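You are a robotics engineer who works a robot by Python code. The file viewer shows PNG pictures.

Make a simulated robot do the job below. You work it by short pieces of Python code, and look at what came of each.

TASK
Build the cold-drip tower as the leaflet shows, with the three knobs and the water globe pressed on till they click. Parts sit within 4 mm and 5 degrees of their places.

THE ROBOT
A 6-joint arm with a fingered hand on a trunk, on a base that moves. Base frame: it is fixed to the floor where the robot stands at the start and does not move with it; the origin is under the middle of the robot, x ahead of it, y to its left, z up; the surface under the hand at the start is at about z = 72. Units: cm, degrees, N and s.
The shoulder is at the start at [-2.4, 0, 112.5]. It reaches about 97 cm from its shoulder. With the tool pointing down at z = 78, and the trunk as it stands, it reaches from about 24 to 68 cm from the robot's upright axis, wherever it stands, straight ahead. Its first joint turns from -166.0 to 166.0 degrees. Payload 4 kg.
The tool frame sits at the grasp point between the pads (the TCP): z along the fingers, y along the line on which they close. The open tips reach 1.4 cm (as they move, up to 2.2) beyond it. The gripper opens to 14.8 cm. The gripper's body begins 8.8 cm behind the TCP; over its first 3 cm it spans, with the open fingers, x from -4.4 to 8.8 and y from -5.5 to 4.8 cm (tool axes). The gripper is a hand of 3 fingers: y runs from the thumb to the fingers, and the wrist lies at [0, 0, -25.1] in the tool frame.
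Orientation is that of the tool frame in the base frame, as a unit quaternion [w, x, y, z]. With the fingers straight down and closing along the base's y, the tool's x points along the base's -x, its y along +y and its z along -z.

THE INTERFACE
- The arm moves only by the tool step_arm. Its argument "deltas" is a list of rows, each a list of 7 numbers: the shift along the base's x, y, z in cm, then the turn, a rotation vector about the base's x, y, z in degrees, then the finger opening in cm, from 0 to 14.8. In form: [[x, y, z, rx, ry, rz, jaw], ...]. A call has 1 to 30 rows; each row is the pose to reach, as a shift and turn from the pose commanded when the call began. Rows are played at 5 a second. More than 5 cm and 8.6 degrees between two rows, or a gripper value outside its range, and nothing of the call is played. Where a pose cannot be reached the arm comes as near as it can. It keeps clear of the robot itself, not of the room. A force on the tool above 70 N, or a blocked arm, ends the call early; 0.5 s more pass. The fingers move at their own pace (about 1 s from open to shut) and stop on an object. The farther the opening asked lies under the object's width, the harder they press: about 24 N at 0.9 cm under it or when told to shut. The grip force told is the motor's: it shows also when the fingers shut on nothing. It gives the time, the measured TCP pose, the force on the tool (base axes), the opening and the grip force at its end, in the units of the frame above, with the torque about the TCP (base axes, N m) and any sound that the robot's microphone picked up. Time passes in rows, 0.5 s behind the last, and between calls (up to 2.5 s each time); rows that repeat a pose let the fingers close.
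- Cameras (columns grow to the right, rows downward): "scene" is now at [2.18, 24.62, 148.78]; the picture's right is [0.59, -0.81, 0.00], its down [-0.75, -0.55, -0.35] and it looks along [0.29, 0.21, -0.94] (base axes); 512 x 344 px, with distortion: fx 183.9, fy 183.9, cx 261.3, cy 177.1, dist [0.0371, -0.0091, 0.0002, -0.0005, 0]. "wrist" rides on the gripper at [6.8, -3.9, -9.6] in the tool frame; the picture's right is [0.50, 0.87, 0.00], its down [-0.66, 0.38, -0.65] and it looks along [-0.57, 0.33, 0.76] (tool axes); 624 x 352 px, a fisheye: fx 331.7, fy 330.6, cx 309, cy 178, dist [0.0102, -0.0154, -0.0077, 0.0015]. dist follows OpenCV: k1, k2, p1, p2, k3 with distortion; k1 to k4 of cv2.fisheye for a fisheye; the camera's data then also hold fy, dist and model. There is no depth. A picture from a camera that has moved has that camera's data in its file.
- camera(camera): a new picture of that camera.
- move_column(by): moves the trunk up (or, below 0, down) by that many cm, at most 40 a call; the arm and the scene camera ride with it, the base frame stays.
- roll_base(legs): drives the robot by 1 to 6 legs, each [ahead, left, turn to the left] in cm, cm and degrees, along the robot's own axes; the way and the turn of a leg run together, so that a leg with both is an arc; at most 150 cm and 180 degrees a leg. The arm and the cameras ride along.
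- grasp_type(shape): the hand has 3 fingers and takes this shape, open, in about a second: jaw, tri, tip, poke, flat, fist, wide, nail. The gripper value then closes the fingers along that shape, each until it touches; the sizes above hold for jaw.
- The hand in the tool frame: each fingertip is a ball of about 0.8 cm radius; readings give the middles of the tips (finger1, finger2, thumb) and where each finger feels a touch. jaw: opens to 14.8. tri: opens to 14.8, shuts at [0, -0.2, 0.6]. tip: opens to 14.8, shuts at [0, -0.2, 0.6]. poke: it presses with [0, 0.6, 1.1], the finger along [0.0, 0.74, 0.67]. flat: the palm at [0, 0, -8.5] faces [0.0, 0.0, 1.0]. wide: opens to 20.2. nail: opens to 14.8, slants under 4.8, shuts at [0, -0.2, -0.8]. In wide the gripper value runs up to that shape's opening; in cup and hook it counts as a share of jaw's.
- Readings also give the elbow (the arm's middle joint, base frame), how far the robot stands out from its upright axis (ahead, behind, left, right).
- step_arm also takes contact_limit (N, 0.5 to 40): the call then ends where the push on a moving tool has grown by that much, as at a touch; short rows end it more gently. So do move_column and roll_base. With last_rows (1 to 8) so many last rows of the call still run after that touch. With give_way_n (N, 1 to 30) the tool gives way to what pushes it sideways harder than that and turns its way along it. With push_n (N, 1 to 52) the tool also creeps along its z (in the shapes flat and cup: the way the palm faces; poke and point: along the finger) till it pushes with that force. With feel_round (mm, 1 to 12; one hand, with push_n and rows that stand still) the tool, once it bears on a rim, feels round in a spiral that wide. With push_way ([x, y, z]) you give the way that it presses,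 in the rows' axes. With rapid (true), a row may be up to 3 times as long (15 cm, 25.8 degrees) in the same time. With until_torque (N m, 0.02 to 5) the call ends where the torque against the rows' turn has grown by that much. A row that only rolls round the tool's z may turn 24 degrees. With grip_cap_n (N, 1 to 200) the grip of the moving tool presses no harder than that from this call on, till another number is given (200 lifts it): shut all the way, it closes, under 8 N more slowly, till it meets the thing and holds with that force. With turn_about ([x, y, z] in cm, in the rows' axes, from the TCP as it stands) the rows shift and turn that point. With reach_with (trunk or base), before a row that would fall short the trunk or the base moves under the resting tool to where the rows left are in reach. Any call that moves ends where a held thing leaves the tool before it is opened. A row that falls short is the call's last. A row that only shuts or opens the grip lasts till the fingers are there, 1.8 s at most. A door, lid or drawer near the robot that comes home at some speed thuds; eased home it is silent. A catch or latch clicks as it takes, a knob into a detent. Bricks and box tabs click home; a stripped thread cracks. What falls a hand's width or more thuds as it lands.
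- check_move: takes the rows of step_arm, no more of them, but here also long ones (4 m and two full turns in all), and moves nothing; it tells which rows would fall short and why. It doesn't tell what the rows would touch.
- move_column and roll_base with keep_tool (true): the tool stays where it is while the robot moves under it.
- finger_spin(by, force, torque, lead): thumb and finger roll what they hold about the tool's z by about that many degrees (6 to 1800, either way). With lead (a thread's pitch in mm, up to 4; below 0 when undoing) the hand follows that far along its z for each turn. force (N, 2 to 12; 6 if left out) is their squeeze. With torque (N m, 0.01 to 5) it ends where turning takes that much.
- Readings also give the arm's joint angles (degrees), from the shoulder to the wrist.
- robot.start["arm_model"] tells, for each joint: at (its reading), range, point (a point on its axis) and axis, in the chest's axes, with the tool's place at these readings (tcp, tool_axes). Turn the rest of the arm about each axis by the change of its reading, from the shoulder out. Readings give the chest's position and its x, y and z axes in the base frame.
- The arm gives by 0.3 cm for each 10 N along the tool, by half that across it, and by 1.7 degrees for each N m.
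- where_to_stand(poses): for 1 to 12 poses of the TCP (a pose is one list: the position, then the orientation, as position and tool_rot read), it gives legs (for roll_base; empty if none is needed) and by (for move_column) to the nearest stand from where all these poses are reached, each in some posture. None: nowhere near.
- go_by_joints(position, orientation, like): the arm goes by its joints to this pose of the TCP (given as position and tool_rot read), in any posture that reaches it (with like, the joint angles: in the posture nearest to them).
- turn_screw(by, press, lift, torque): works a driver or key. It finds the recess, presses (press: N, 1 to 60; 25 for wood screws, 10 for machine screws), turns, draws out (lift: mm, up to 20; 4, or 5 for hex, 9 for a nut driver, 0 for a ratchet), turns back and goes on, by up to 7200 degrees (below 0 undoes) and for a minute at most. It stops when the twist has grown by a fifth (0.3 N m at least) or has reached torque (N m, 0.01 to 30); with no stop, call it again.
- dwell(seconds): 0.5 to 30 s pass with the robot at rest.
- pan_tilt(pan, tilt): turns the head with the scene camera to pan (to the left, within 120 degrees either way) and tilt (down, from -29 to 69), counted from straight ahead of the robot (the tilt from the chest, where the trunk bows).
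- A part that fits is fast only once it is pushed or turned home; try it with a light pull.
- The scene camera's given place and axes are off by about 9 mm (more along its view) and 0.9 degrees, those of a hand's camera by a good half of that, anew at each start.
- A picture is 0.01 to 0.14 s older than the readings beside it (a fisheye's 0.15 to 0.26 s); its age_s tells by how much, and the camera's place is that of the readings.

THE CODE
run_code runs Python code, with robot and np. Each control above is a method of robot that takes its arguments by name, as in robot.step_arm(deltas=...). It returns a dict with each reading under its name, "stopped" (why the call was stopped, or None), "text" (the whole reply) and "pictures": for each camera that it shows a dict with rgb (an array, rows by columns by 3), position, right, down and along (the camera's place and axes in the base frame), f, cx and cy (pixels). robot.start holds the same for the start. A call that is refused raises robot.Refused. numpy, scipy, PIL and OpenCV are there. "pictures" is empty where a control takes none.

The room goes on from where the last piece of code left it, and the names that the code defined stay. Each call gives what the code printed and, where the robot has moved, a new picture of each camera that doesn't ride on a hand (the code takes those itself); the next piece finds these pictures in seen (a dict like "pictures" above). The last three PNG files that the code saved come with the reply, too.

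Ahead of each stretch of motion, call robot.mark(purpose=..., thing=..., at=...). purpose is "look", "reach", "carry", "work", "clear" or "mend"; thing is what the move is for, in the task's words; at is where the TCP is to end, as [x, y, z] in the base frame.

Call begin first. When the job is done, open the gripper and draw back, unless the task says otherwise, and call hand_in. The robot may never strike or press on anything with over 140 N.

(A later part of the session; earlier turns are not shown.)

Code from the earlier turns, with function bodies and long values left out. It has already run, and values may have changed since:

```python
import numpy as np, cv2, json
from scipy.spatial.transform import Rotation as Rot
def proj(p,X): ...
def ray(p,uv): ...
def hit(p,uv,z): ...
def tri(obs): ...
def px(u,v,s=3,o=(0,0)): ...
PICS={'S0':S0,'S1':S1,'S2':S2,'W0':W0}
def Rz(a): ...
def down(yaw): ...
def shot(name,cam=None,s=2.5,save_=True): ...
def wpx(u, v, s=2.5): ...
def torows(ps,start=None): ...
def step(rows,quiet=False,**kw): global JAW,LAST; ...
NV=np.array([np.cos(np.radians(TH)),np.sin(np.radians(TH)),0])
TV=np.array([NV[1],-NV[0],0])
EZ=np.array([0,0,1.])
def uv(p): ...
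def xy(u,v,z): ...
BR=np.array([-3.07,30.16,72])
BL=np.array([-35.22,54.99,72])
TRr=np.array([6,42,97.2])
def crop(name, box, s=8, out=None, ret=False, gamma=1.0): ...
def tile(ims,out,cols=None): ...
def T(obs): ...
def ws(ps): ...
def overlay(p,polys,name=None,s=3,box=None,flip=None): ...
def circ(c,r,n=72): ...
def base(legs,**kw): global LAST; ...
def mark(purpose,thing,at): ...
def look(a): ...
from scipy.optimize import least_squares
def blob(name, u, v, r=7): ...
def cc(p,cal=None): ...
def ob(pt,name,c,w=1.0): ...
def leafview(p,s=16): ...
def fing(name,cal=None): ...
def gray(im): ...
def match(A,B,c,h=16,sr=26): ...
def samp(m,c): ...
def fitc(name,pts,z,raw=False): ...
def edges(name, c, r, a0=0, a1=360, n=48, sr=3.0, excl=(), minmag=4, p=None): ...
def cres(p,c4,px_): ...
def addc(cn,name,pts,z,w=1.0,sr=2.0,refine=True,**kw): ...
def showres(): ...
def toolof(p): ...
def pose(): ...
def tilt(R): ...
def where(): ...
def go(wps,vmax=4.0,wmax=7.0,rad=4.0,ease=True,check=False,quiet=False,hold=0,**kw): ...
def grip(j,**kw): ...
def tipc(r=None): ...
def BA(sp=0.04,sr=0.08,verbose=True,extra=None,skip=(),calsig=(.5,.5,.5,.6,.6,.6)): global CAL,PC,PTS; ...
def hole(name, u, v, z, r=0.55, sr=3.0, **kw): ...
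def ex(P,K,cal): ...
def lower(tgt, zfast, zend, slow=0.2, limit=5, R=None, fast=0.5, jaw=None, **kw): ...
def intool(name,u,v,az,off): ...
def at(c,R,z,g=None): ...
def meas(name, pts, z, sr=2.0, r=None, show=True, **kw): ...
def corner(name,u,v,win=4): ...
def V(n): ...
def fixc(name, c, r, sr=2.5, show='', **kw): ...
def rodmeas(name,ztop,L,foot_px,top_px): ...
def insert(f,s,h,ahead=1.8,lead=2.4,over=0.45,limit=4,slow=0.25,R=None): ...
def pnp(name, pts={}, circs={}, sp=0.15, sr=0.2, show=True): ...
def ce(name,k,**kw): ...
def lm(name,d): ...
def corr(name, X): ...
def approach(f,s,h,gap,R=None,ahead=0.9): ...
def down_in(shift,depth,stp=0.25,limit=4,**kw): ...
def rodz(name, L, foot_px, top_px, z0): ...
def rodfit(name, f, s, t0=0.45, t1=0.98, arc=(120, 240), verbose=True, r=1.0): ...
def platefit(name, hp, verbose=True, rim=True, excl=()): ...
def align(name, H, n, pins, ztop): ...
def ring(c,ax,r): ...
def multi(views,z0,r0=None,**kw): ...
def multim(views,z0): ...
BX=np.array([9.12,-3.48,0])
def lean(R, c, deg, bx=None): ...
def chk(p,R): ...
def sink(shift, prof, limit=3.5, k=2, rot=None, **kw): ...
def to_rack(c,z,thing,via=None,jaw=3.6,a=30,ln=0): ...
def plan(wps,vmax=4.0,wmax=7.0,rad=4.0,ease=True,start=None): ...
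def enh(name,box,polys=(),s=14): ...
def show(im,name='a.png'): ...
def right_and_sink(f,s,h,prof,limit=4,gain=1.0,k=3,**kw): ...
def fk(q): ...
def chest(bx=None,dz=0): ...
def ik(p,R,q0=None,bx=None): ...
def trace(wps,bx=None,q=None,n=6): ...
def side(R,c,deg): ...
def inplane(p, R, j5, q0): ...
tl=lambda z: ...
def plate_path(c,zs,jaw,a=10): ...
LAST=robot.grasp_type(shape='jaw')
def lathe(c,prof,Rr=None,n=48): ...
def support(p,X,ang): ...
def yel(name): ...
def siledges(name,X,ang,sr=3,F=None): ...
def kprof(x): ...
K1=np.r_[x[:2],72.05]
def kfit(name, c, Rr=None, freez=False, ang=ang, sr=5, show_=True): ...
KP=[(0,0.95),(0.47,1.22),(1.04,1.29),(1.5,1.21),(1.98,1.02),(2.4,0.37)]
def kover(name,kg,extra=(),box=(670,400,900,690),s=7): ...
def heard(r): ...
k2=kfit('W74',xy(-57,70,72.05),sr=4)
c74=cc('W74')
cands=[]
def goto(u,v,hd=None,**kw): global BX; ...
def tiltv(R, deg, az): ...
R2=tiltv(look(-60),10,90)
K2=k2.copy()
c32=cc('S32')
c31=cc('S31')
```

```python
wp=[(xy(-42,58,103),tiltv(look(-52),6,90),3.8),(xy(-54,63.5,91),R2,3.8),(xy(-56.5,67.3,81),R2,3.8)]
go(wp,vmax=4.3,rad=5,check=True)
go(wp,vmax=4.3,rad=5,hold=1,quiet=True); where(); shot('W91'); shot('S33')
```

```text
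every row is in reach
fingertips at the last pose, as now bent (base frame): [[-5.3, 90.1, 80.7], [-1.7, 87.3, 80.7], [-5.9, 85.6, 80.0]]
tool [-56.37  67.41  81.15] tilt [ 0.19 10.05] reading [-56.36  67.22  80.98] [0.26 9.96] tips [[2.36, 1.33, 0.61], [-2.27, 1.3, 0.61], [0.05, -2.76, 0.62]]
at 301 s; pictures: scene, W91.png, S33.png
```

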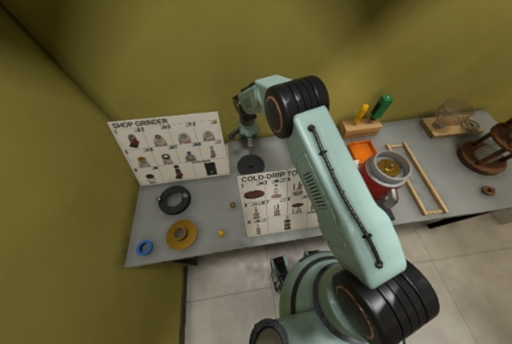

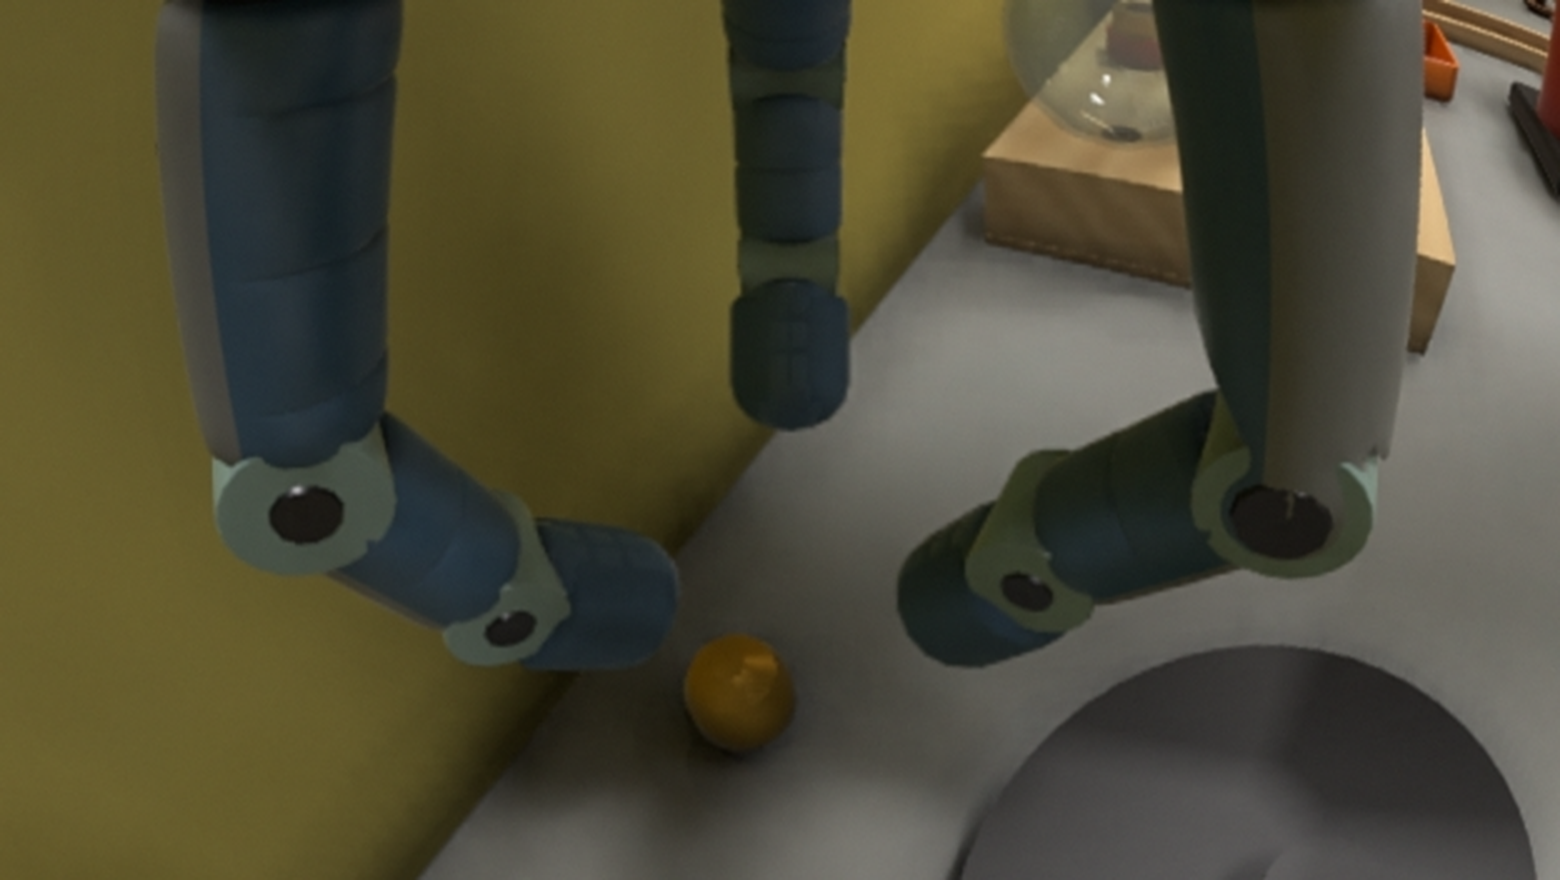

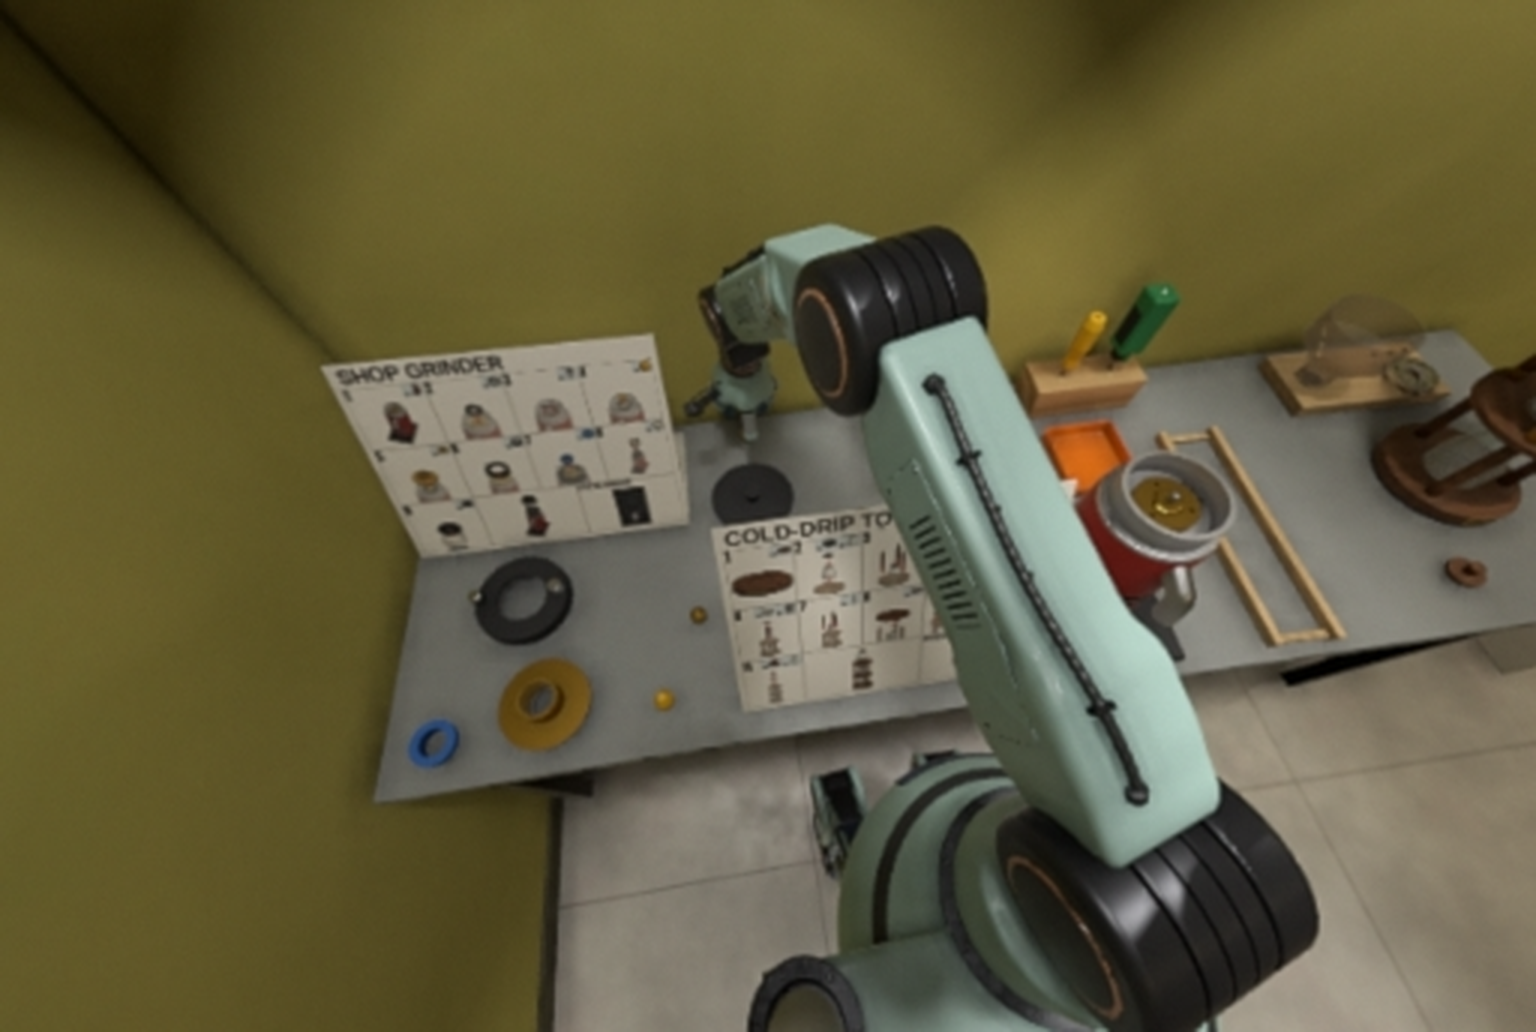

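```python
def kfit(name,c,ang=ang,sr=5,show_=True,shrink=0.07):
    c=np.array(c,float); pr=[(z,r-shrink) for z,r in KP]; pr[-1]=(KP[-1][0]-0.05,0.37); pr[-2]=(KP[-2][0]-0.04,KP[-2][1]-0.04)
    for it in range(4):
        E=siledges(name,lathe(c,pr),ang,sr=sr if it<2 else 2.5)
        def res(y):
            q,D=support(cc(name),lathe(np.r_[y[:2],c[2]],pr),ang); return (q*D).sum(1)-E-y[2]
        s=least_squares(res,[*c[:2],0],loss='soft_l1',f_scale=0.4); c=np.r_[s.x[:2],c[2]]
    P,R=toolof(name)
    if show_: print('knob',name,uv(c),'err',np.round(np.abs(s.fun).mean(),2),'grow',round(s.x[2],2),'in tool',np.round(R.inv().apply(c-P),2))
    return c
c91=cc('W91'); k0=hit(c91,wpx(740,692),73.25); k0[2]=72.05
K2=kfit('W91',k0); kfit('W85',K1); kfit('W84',K1)
for q in [(420,878),(575,680),(775,435),(985,185)]: print('wall',uv(hit(c91,wpx(*q),72.05)))
for z in (72.5,73.5,74.5): 
    c_,r_=fitc('W91',[(965,870),(1060,730),(1260,645),(1450,715),(1535,870)],z); print(z,uv(c_),r_)
show(enh('W91',(670,620,810,770),[(circ(K2+[0,0,z],r),(255,0,0)) for z,r in KP],s=12))
```

```text
knob W91 [-56.55  70.06  72.05] err 0.47 grow -0.04 in tool [0.22 1.01 9.42]
knob W85 [62.9  22.67 72.05] err 0.84 grow -1.22 in tool [0.02 0.08 1.86]
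knob W84 [62.97 22.73 72.05] err 0.33 grow -0.24 in tool [-0.91 -0.53  6.55]
wall [-64.66  74.65  72.05]
wall [-57.97  74.66  72.05]
wall [-48.07  74.47  72.05]
wall [-30.45  73.91  72.05]
72.5 [-57.04  56.67  72.5 ] 7.092344366083914
73.5 [-57.36  56.99  73.5 ] 6.682994655753532
74.5 [-57.68  57.3   74.5 ] 6.273644945421434
at 301 s; pictures: a.png
```

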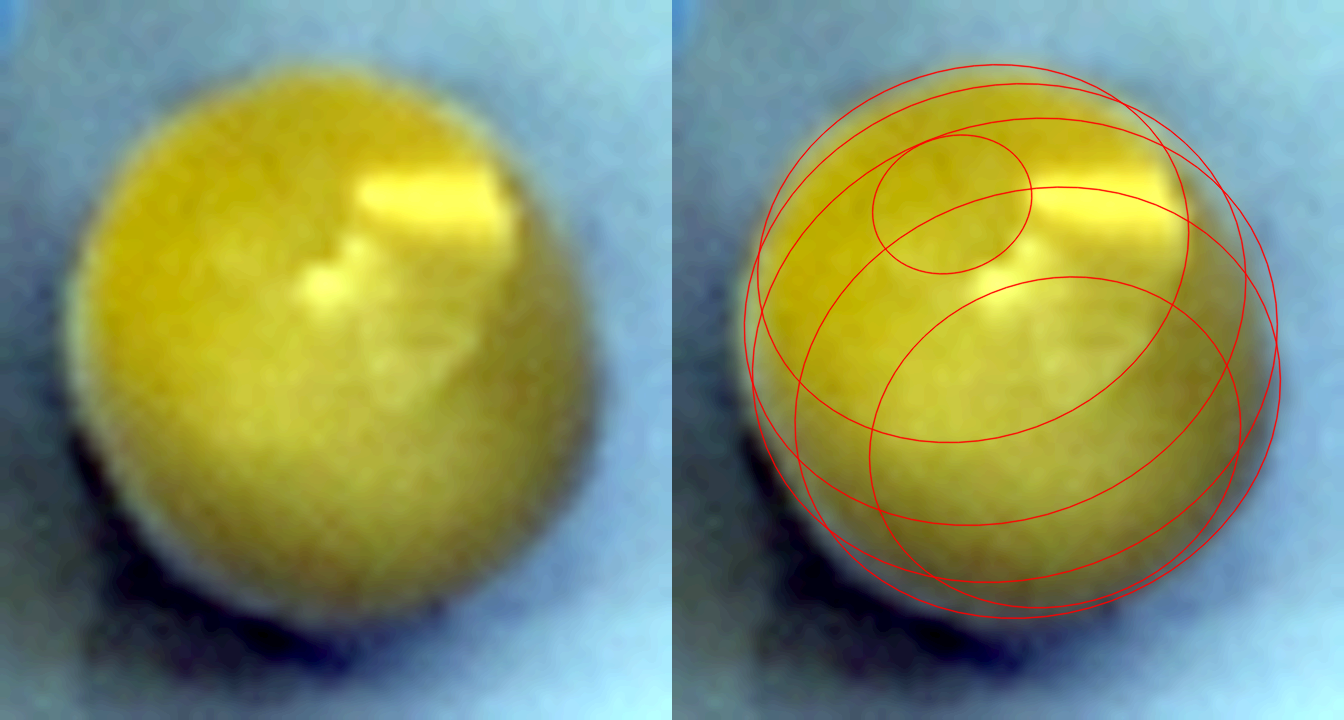

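```python
P,R=toolof('W91'); cp=R.inv().apply(c91['position']-P)
def onfinger(q,az,off):
    d=R.inv().apply(ray(c91,wpx(*q))[0]); e=np.array([np.cos(np.radians(az)),np.sin(np.radians(az)),0]); nrm=np.array([-e[1],e[0],0]); nrm*=np.sign(nrm@cp)
    t=(off-cp@nrm)/(d@nrm); X=cp+t*d; return round(X@e,2),round(X[2],2)
for nm,q in [('distal pin',(510,628)),('distal out',(447,645)),('mid pin',(305,513)),('mid out',(215,505)),('mid low',(280,574)),('prox',(200,20))]: print(nm,onfinger(q,30,0.85))
for nm,q in [('distal pin',(1026,592)),('distal out',(1092,612)),('mid pin',(1280,520)),('mid out',(1375,505)),('mid low',(1300,577))]: print(nm,onfinger(q,270,0.85))
```

```text
distal pin (np.float64(4.28), np.float64(-0.97))
distal out (np.float64(5.05), np.float64(-1.18))
mid pin (np.float64(5.45), np.float64(-4.09))
mid out (np.float64(6.13), np.float64(-4.63))
mid low (np.float64(6.05), np.float64(-3.47))
prox (np.float64(4.48), np.float64(-8.4))
distal pin (np.float64(3.68), np.float64(-1.34))
distal out (np.float64(4.47), np.float64(-1.51))
mid pin (np.float64(5.6), np.float64(-4.05))
mid out (np.float64(6.27), np.float64(-4.69))
mid low (np.float64(6.14), np.float64(-3.46))
at 301 s; pictures: none, as the robot has not moved
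```

```python
tg=K2+[0,0,1.38]-R2.apply([0,0.05,0.57]); print(uv(tg))
tz=R2.apply([0,0,1])
r=go([(tg-3.3*tz,R2,3.8),(tg,R2,3.6)],vmax=1.0,rad=2,hold=1,quiet=True,ease=False,contact_limit=6); where(); shot('W92'); print(r['stopped'],r['contact_force'])
k=kfit('W92',K2)
```

```text
[-56.55  69.91  73.98]
tool [-56.52  69.56  74.06] tilt [-0.31  9.97] reading [-56.47  69.58  73.88] [-0.24 10.03] tips [[2.21, 1.18, 0.53], [-2.27, 1.3, 0.61], [0.0, -2.6, 0.59]]
None [-0.2, -0.5, 2.2]
knob W92 [-56.44  69.87  72.05] err 0.62 grow -1.5 in tool [-0.09 -0.05  2.03]
at 305 s; pictures: scene, W92.png
```

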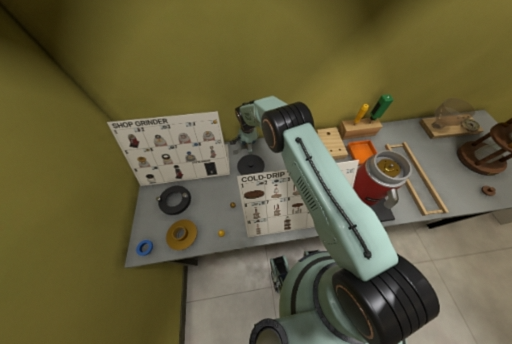

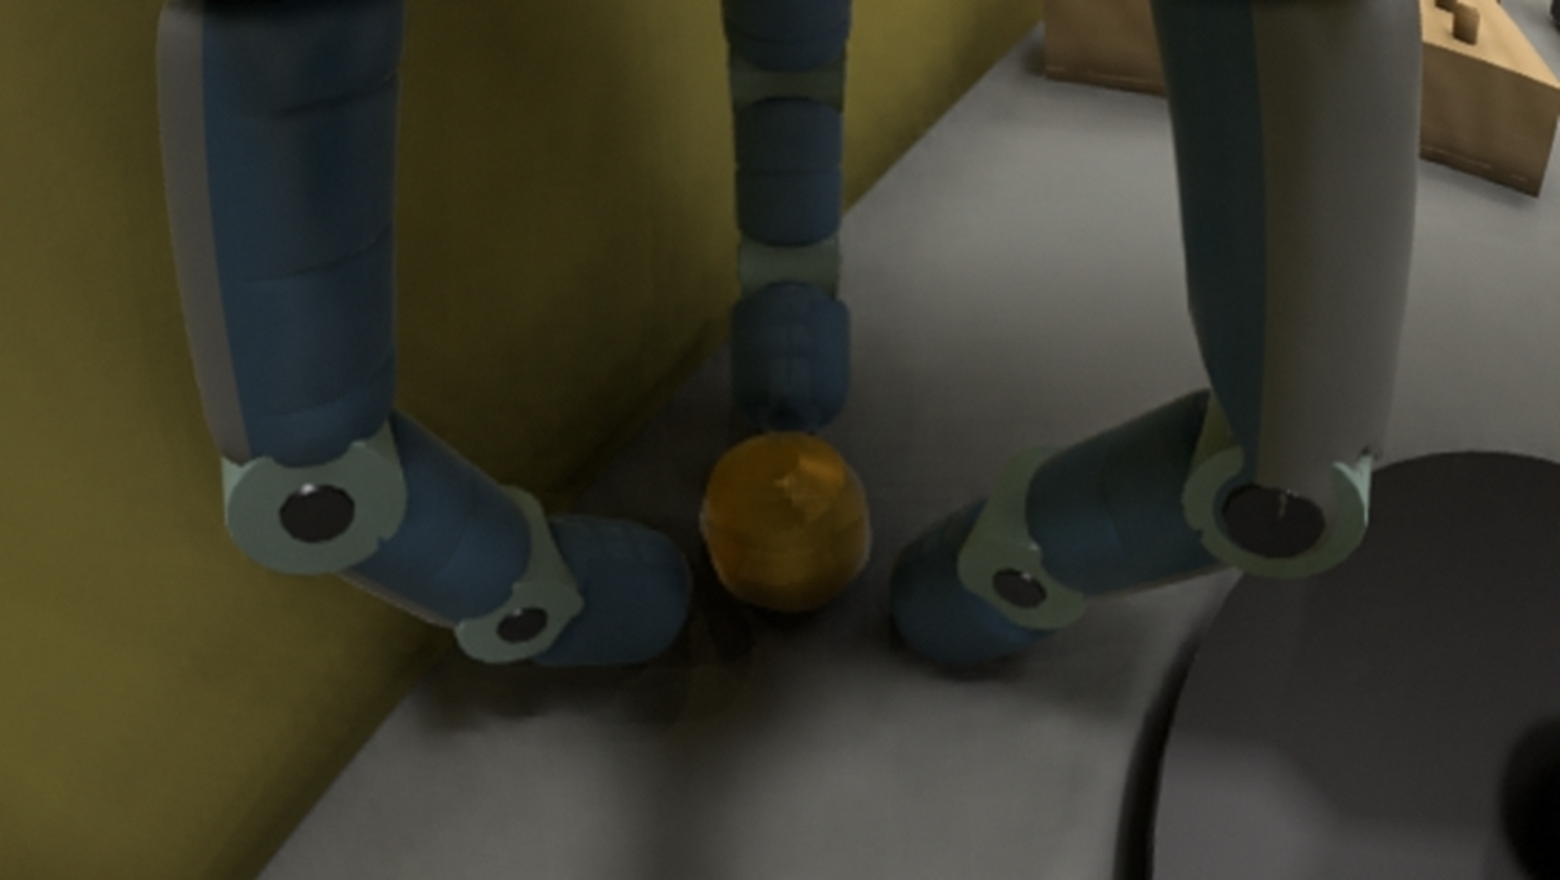

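```python
print(LAST.get('touch'),[l for l in LAST['text'].split('\n') if 'touch' in l or 'mean' in l])
step([[0,0,0.1,0,0,0,3.3]],quiet=True) if False else None
r=step([[0,0,0.08,0,0,0,3.0],[0,0,0.08,0,0,0,0]],grip_cap_n=24); print(tipc()); where(); shot('W93')
```

```text
[None, None, [-0.2, -2.81, 1.48]] ['touch: [-, -, [-0.2, -2.81, 1.48]]']
{'t': 306.2, 'stopped': None, 'position': [-2.91, 89.73, 74.05], 'tool_rot': [0.026, 0.318, 0.944, 0.084], 'contact_force': [-0.8, 0.5, 0.1], 'moment': [-0.01, 0.02, -0.01], 'grip_width': 3.01, 'grasp_force': 23.6}
  | touch: [[0.84, 0.47, 0.34], [-0.92, 0.45, 0.41], [-0.1, -1.36, 0.38]]
  | joint angles: [-14.1, 68.1, 0.0, 55.1, -6.4, 39.8, 19.2]
  | joints allow a turn about the tool's z of: [150.0, -190.0]
  | robot x, y, heading: [-28.73, 26.85, 53.6]
(array([-0.12170222, -0.17229233,  0.24333333]), np.float64(0.8597198489872784))
tool [-56.55  69.71  74.16] tilt [-0.29 10.02] reading [-56.57  69.71  74.05] [-0.24 10.03] tips [[1.32, 0.65, 0.14], [-1.38, 0.91, 0.31], [-0.04, -1.83, 0.28]]
at 306 s; pictures: scene, W93.png
```

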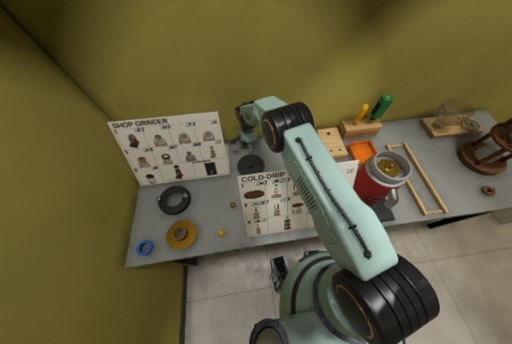

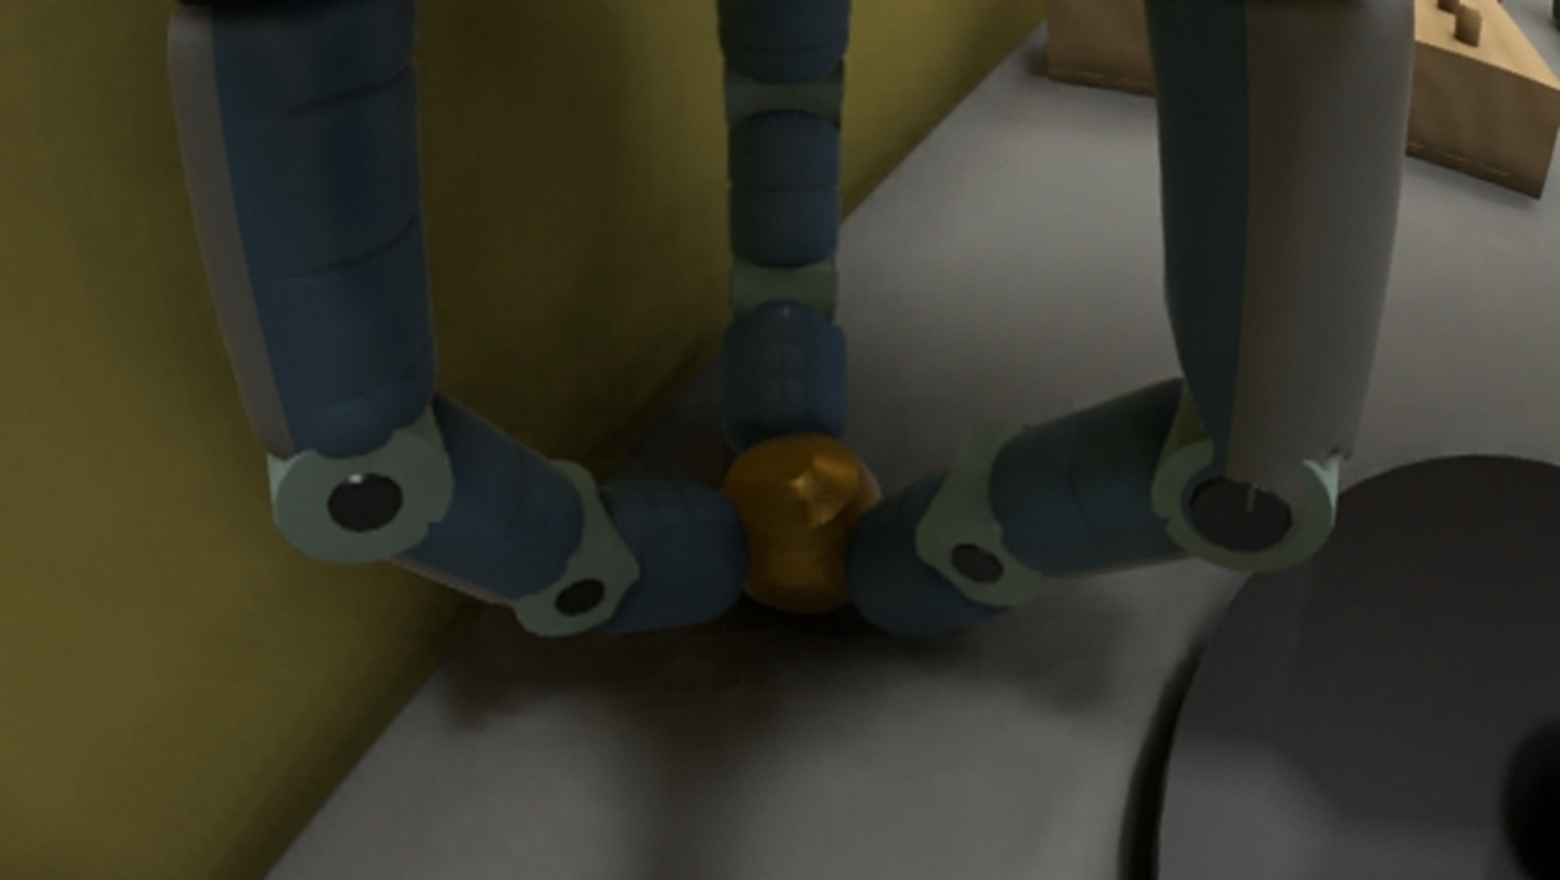

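```python
mark('carry','knob',np.r_[xy(49.45,38.85,0)[:2],106.6])
r=step([[0,0,0.25,0,0,0,0],[0,0,0.55,0,0,0,0],[0,0,0.55,0,0,0,0]]); print(tipc()); shot('W94')
A=[enh(n,(660,390,940,670),[],s=6) for n in ('W92','W93','W94')]; show(np.hstack([a[:,:a.shape[1]//2] for a in A]))
```

```text
{'t': 307.0, 'stopped': None, 'position': [-2.97, 89.6, 74.45], 'tool_rot': [0.026, 0.318, 0.944, 0.084], 'contact_force': [0.2, 0.1, -1.7], 'moment': [-0.07, -0.03, -0.01], 'grip_width': 3.01, 'grasp_force': 23.4}
  | touch: [[0.93, 0.45, 0.34], [-0.97, 0.48, 0.44], [-0.05, -1.42, 0.35]]
  | joint angles: [-14.1, 67.5, 0.0, 55.4, -6.4, 40.0, 19.2]
  | joints allow a turn about the tool's z of: [150.0, -190.0]
  | robot x, y, heading: [-28.73, 26.85, 53.6]
(array([-0.12170222, -0.17229233,  0.24333333]), np.float64(0.8597198489872784))
at 307 s; pictures: scene, W94.png
```

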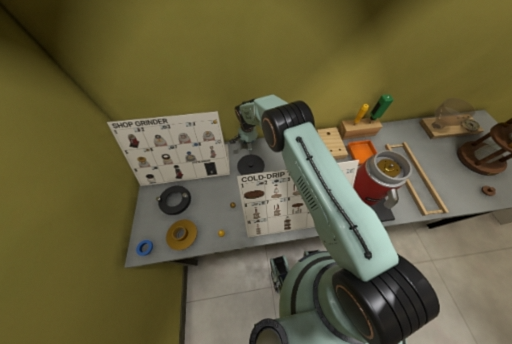

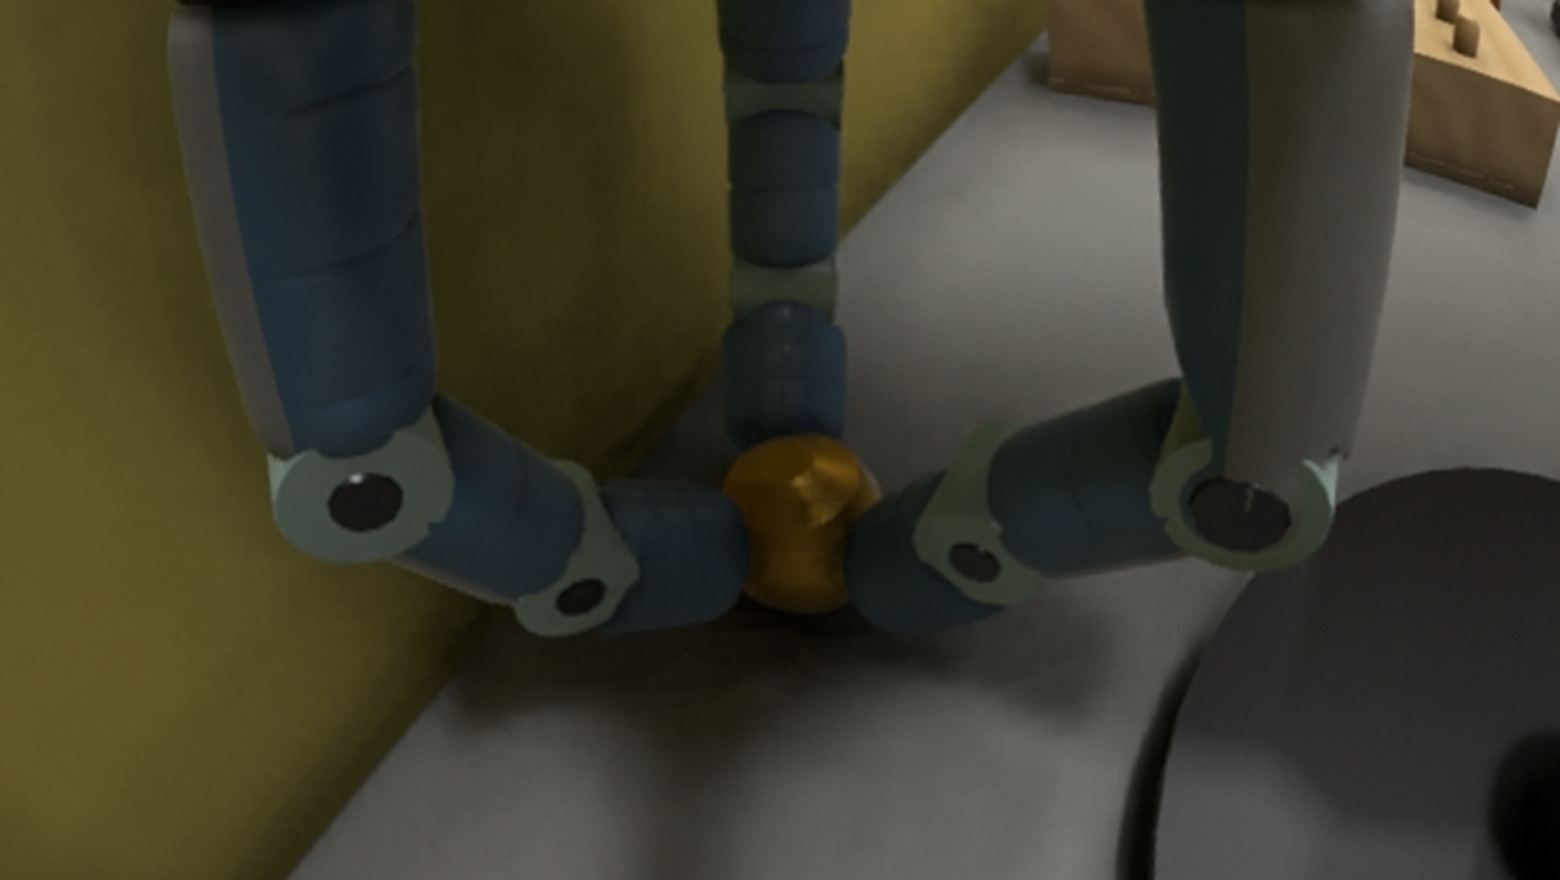

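```python
shot('W95',save_=False)
def kshift(a,b,box=(735,440,860,600)):
    A=PICS[a]['rgb'][::-1,::-1].astype(np.float32); B=PICS[b]['rgb'][::-1,::-1].astype(np.float32)
    x0,y0,x1,y1=[int(round(v/2.5)) for v in box]; ya=(A[...,0]-A[...,2])/(A.sum(2)+30); yb=(B[...,0]-B[...,2])/(B.sum(2)+30)
    m=cv2.matchTemplate(cv2.resize(yb[y0-12:y1+12,x0-12:x1+12],None,fx=4,fy=4),cv2.resize(ya[y0:y1,x0:x1],None,fx=4,fy=4),cv2.TM_CCOEFF_NORMED); j,i=cv2.minMaxLoc(m)[3]; return (j-48)/4,(i-48)/4,round(m.max(),2)
print(kshift('W93','W95',(715,425,885,620)))
p,R=pose()
wp=[(p+[0,0,4]-1.0*NV,R,0),(xy(-51,62,92),R,0),(xy(-30,54,108),R,0),(xy(4,41,112.5),R,0)]
go(wp,vmax=4.3,rad=5,check=True)
r=go(wp,vmax=4.3,rad=5,quiet=True); print(r['grip_width'],r['touch'])
goto(-5,3.3); where(); shot('W96'); print(kshift('W93','W96',(715,425,885,620)))
```

```text
(0.0, 0.0, np.float32(1.0))
every row is in reach
fingertips at the last pose, as now bent (base frame): [[27.3, 31.5, 112.4], [29.6, 30.1, 112.3], [26.9, 28.8, 111.8]]
3.0 [[0.84, 0.42, 0.37], [-1.13, 0.47, 0.36], [-0.02, -1.3, 0.43]]
{'t': 316.0, 'stopped': None, 'position': [54.58, 9.46, 112.53], 'tool_rot': [0.026, 0.316, 0.944, 0.085], 'contact_force': [0.2, 0.3, -0.1], 'moment': [0.02, -0.01, -0.03], 'grip_width': 3.03, 'grasp_force': 23.6}
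  | touch: [[0.89, 0.46, 0.39], [-1.03, 0.55, 0.36], [-0.09, -1.24, 0.27]]
  | joint angles: [54.9, 24.7, 0.0, 77.4, 15.6, 68.4, -58.6]
  | robot x, y, heading: [-2.1, 5.61, 53.8]
base uv [-5.06  3.2   0.  ] 53.8
tool [ 37.82  40.58 112.43] tilt [-0.31  9.94] reading [ 37.76  40.53 112.53] [-0.3  10.15] tips [[1.29, 0.72, 0.33], [-1.37, 0.77, 0.28], [-0.04, -1.83, 0.28]]
(0.25, -0.25, np.float32(0.92))
at 316 s; pictures: scene, W96.png
```

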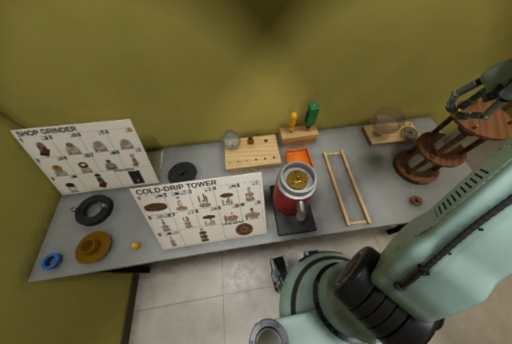

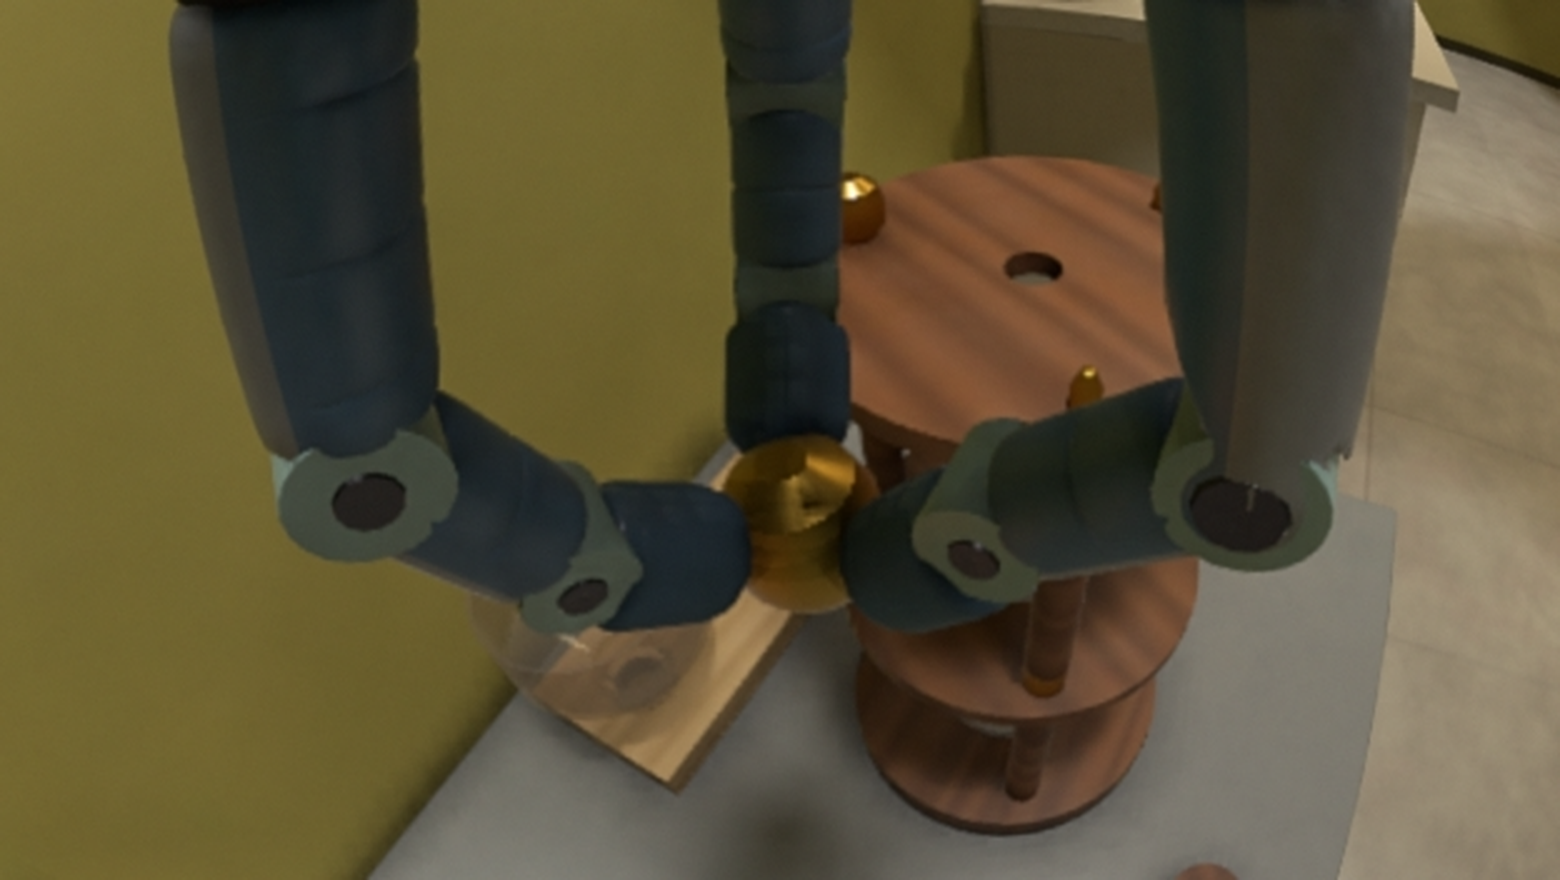

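```python
c96=cc('W96')
cH,_=meas('W96',[(1004,268),(1033,253),(1063,268),(1033,284)],104.7)
print('F tip',uv(hit(c96,wpx(1088,370),106.0)))
def kover(name,kg,Rk,extra=(),box=(680,400,910,690),s=7):
    # kg: foot in tool, Rk: knob's axes in tool
    P,R=toolof(name); c=P+R.apply(kg); up=R*Rk
    return enh(name,box,[(c+up.apply(circ([0,0,z],r)),(255,0,0)) for z,r in [KP[0],KP[1],KP[2],KP[4],KP[5]]]+list(extra),s=s)
P93,R93=toolof('W93'); RKn=R93.inv()
k93=kfit('W93',K2+[0,0,0.06],ang=np.radians([60,75,90,105,120,250,260,270,280,290,150,165]),sr=4)
kg=R93.inv().apply(k93-P93)
P92,R92=toolof('W92'); k92=kfit('W92',K2+[0,0,0.06])
show(np.vstack([kover('W92',R92.inv().apply(k92-P92),R92.inv()),kover('W96',kg,RKn)]))
```

```text
circle W96 [ 55.52  42.38 104.7 ] r 1.035 n 45 err 0.1 in tool [-17.74   0.37   7.83]
F tip [ 49.29  38.81 106.  ]
knob W93 [-56.4   69.82  72.11] err 0.79 grow -1.2 in tool [-0.16 -0.25  2.03]
knob W92 [-56.49  69.84  72.11] err 0.61 grow -1.45 in tool [-0.04 -0.07  1.97]
at 316 s; pictures: a.png
```

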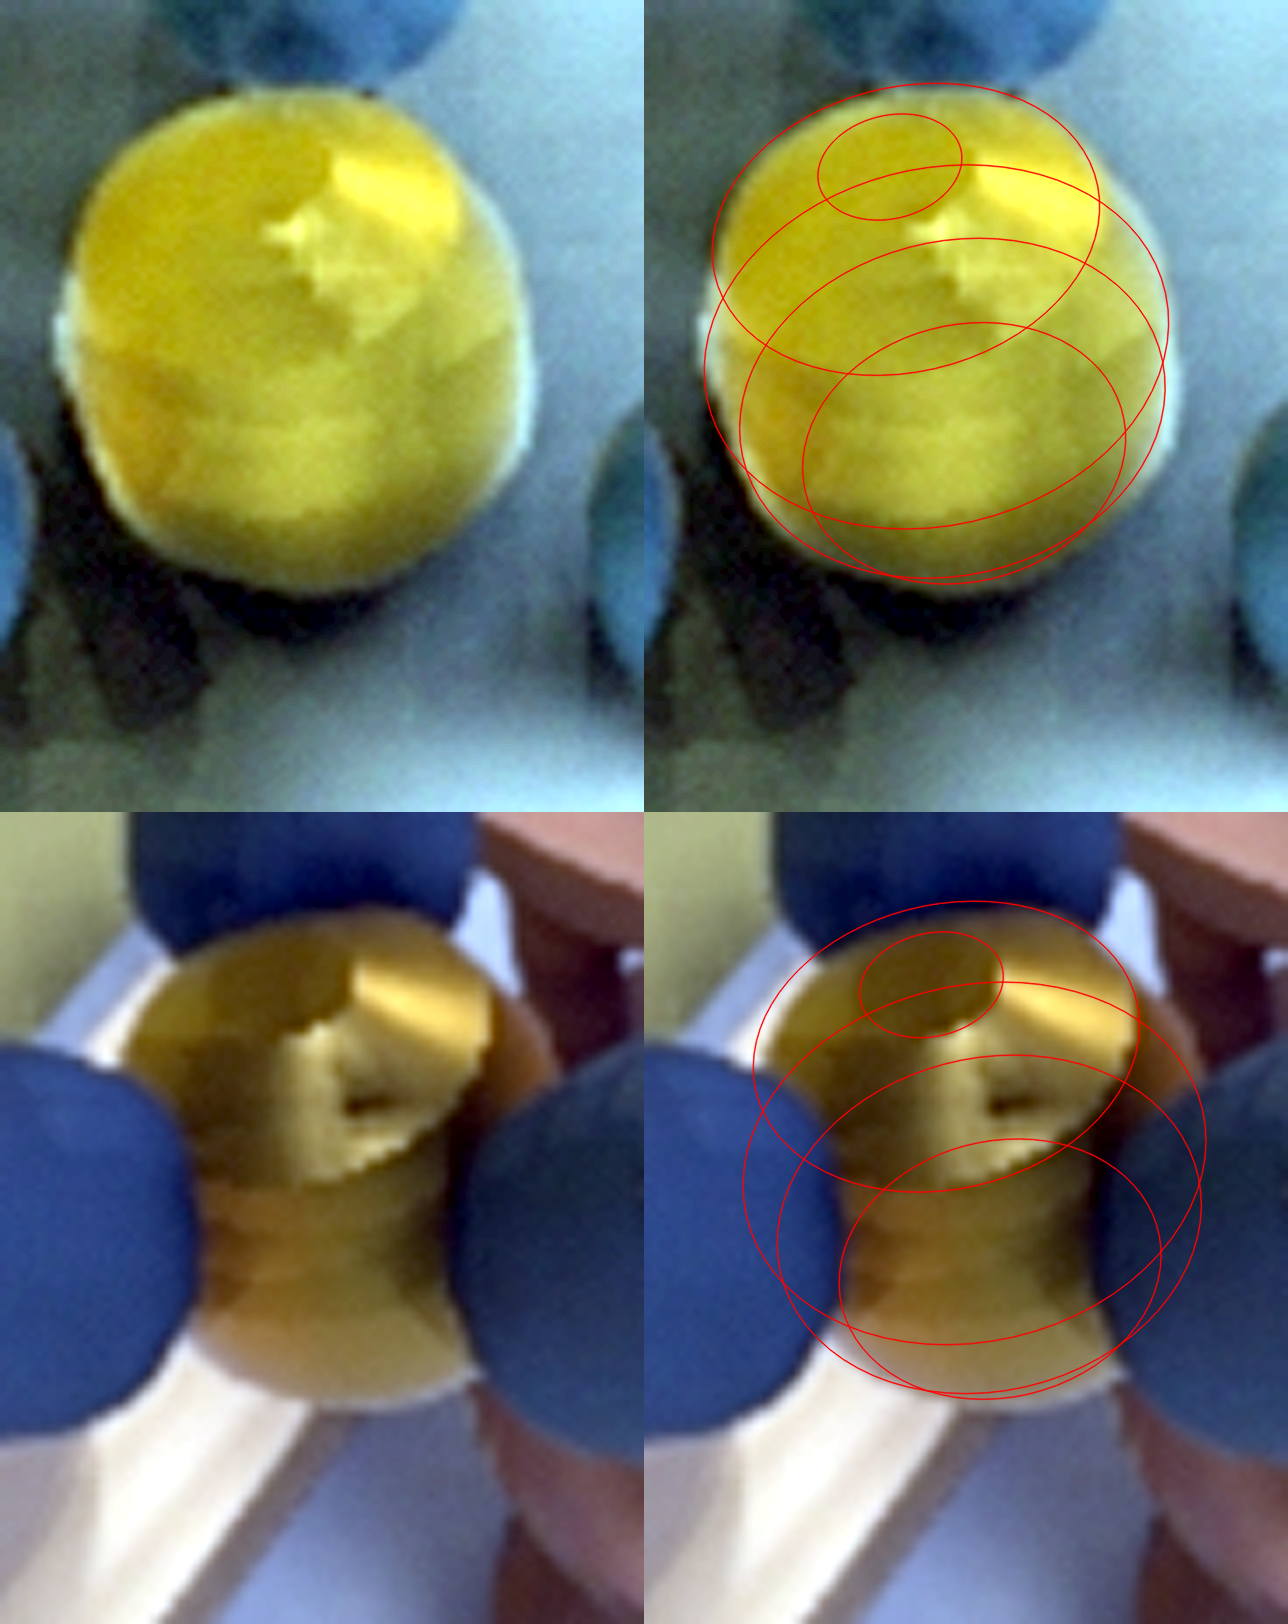

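```python
tF=xy(49.32,38.8,104.7); Rk=R93
hov=tF+[0,0,3.1]-Rk.apply(kg)
go([(hov+[0,0,0.9]-3*TV,Rk,0),(hov,Rk,0)],vmax=3.0,rad=3,hold=1,quiet=True); where(); shot('W97'); print(kshift('W96','W97',(715,425,885,600)))
h=fixc('W97',tF,0.54,a0=100,a1=260,minmag=1.0,show='pin')
show(kover('W97',kg,RKn,[(circ(h,0.54),(0,255,0)),(circ(h+[0,0,1.3],0.2),(0,255,0))],box=(680,400,930,720),s=7))
```

```text
tool [ 49.08  38.74 109.85] tilt [-0.34  9.95] reading [ 49.11  38.64 109.77] [-0.3  10.15] tips [[1.29, 0.72, 0.33], [-1.37, 0.77, 0.28], [-0.04, -1.83, 0.28]]
(-0.25, 0.25, np.float32(0.96))
pin W97 [ 49.39  38.88 104.7 ] n 48 err 0.32 in tool [-0.33 -0.75  5.09]
at 318 s; pictures: scene, W97.png, a.png
```

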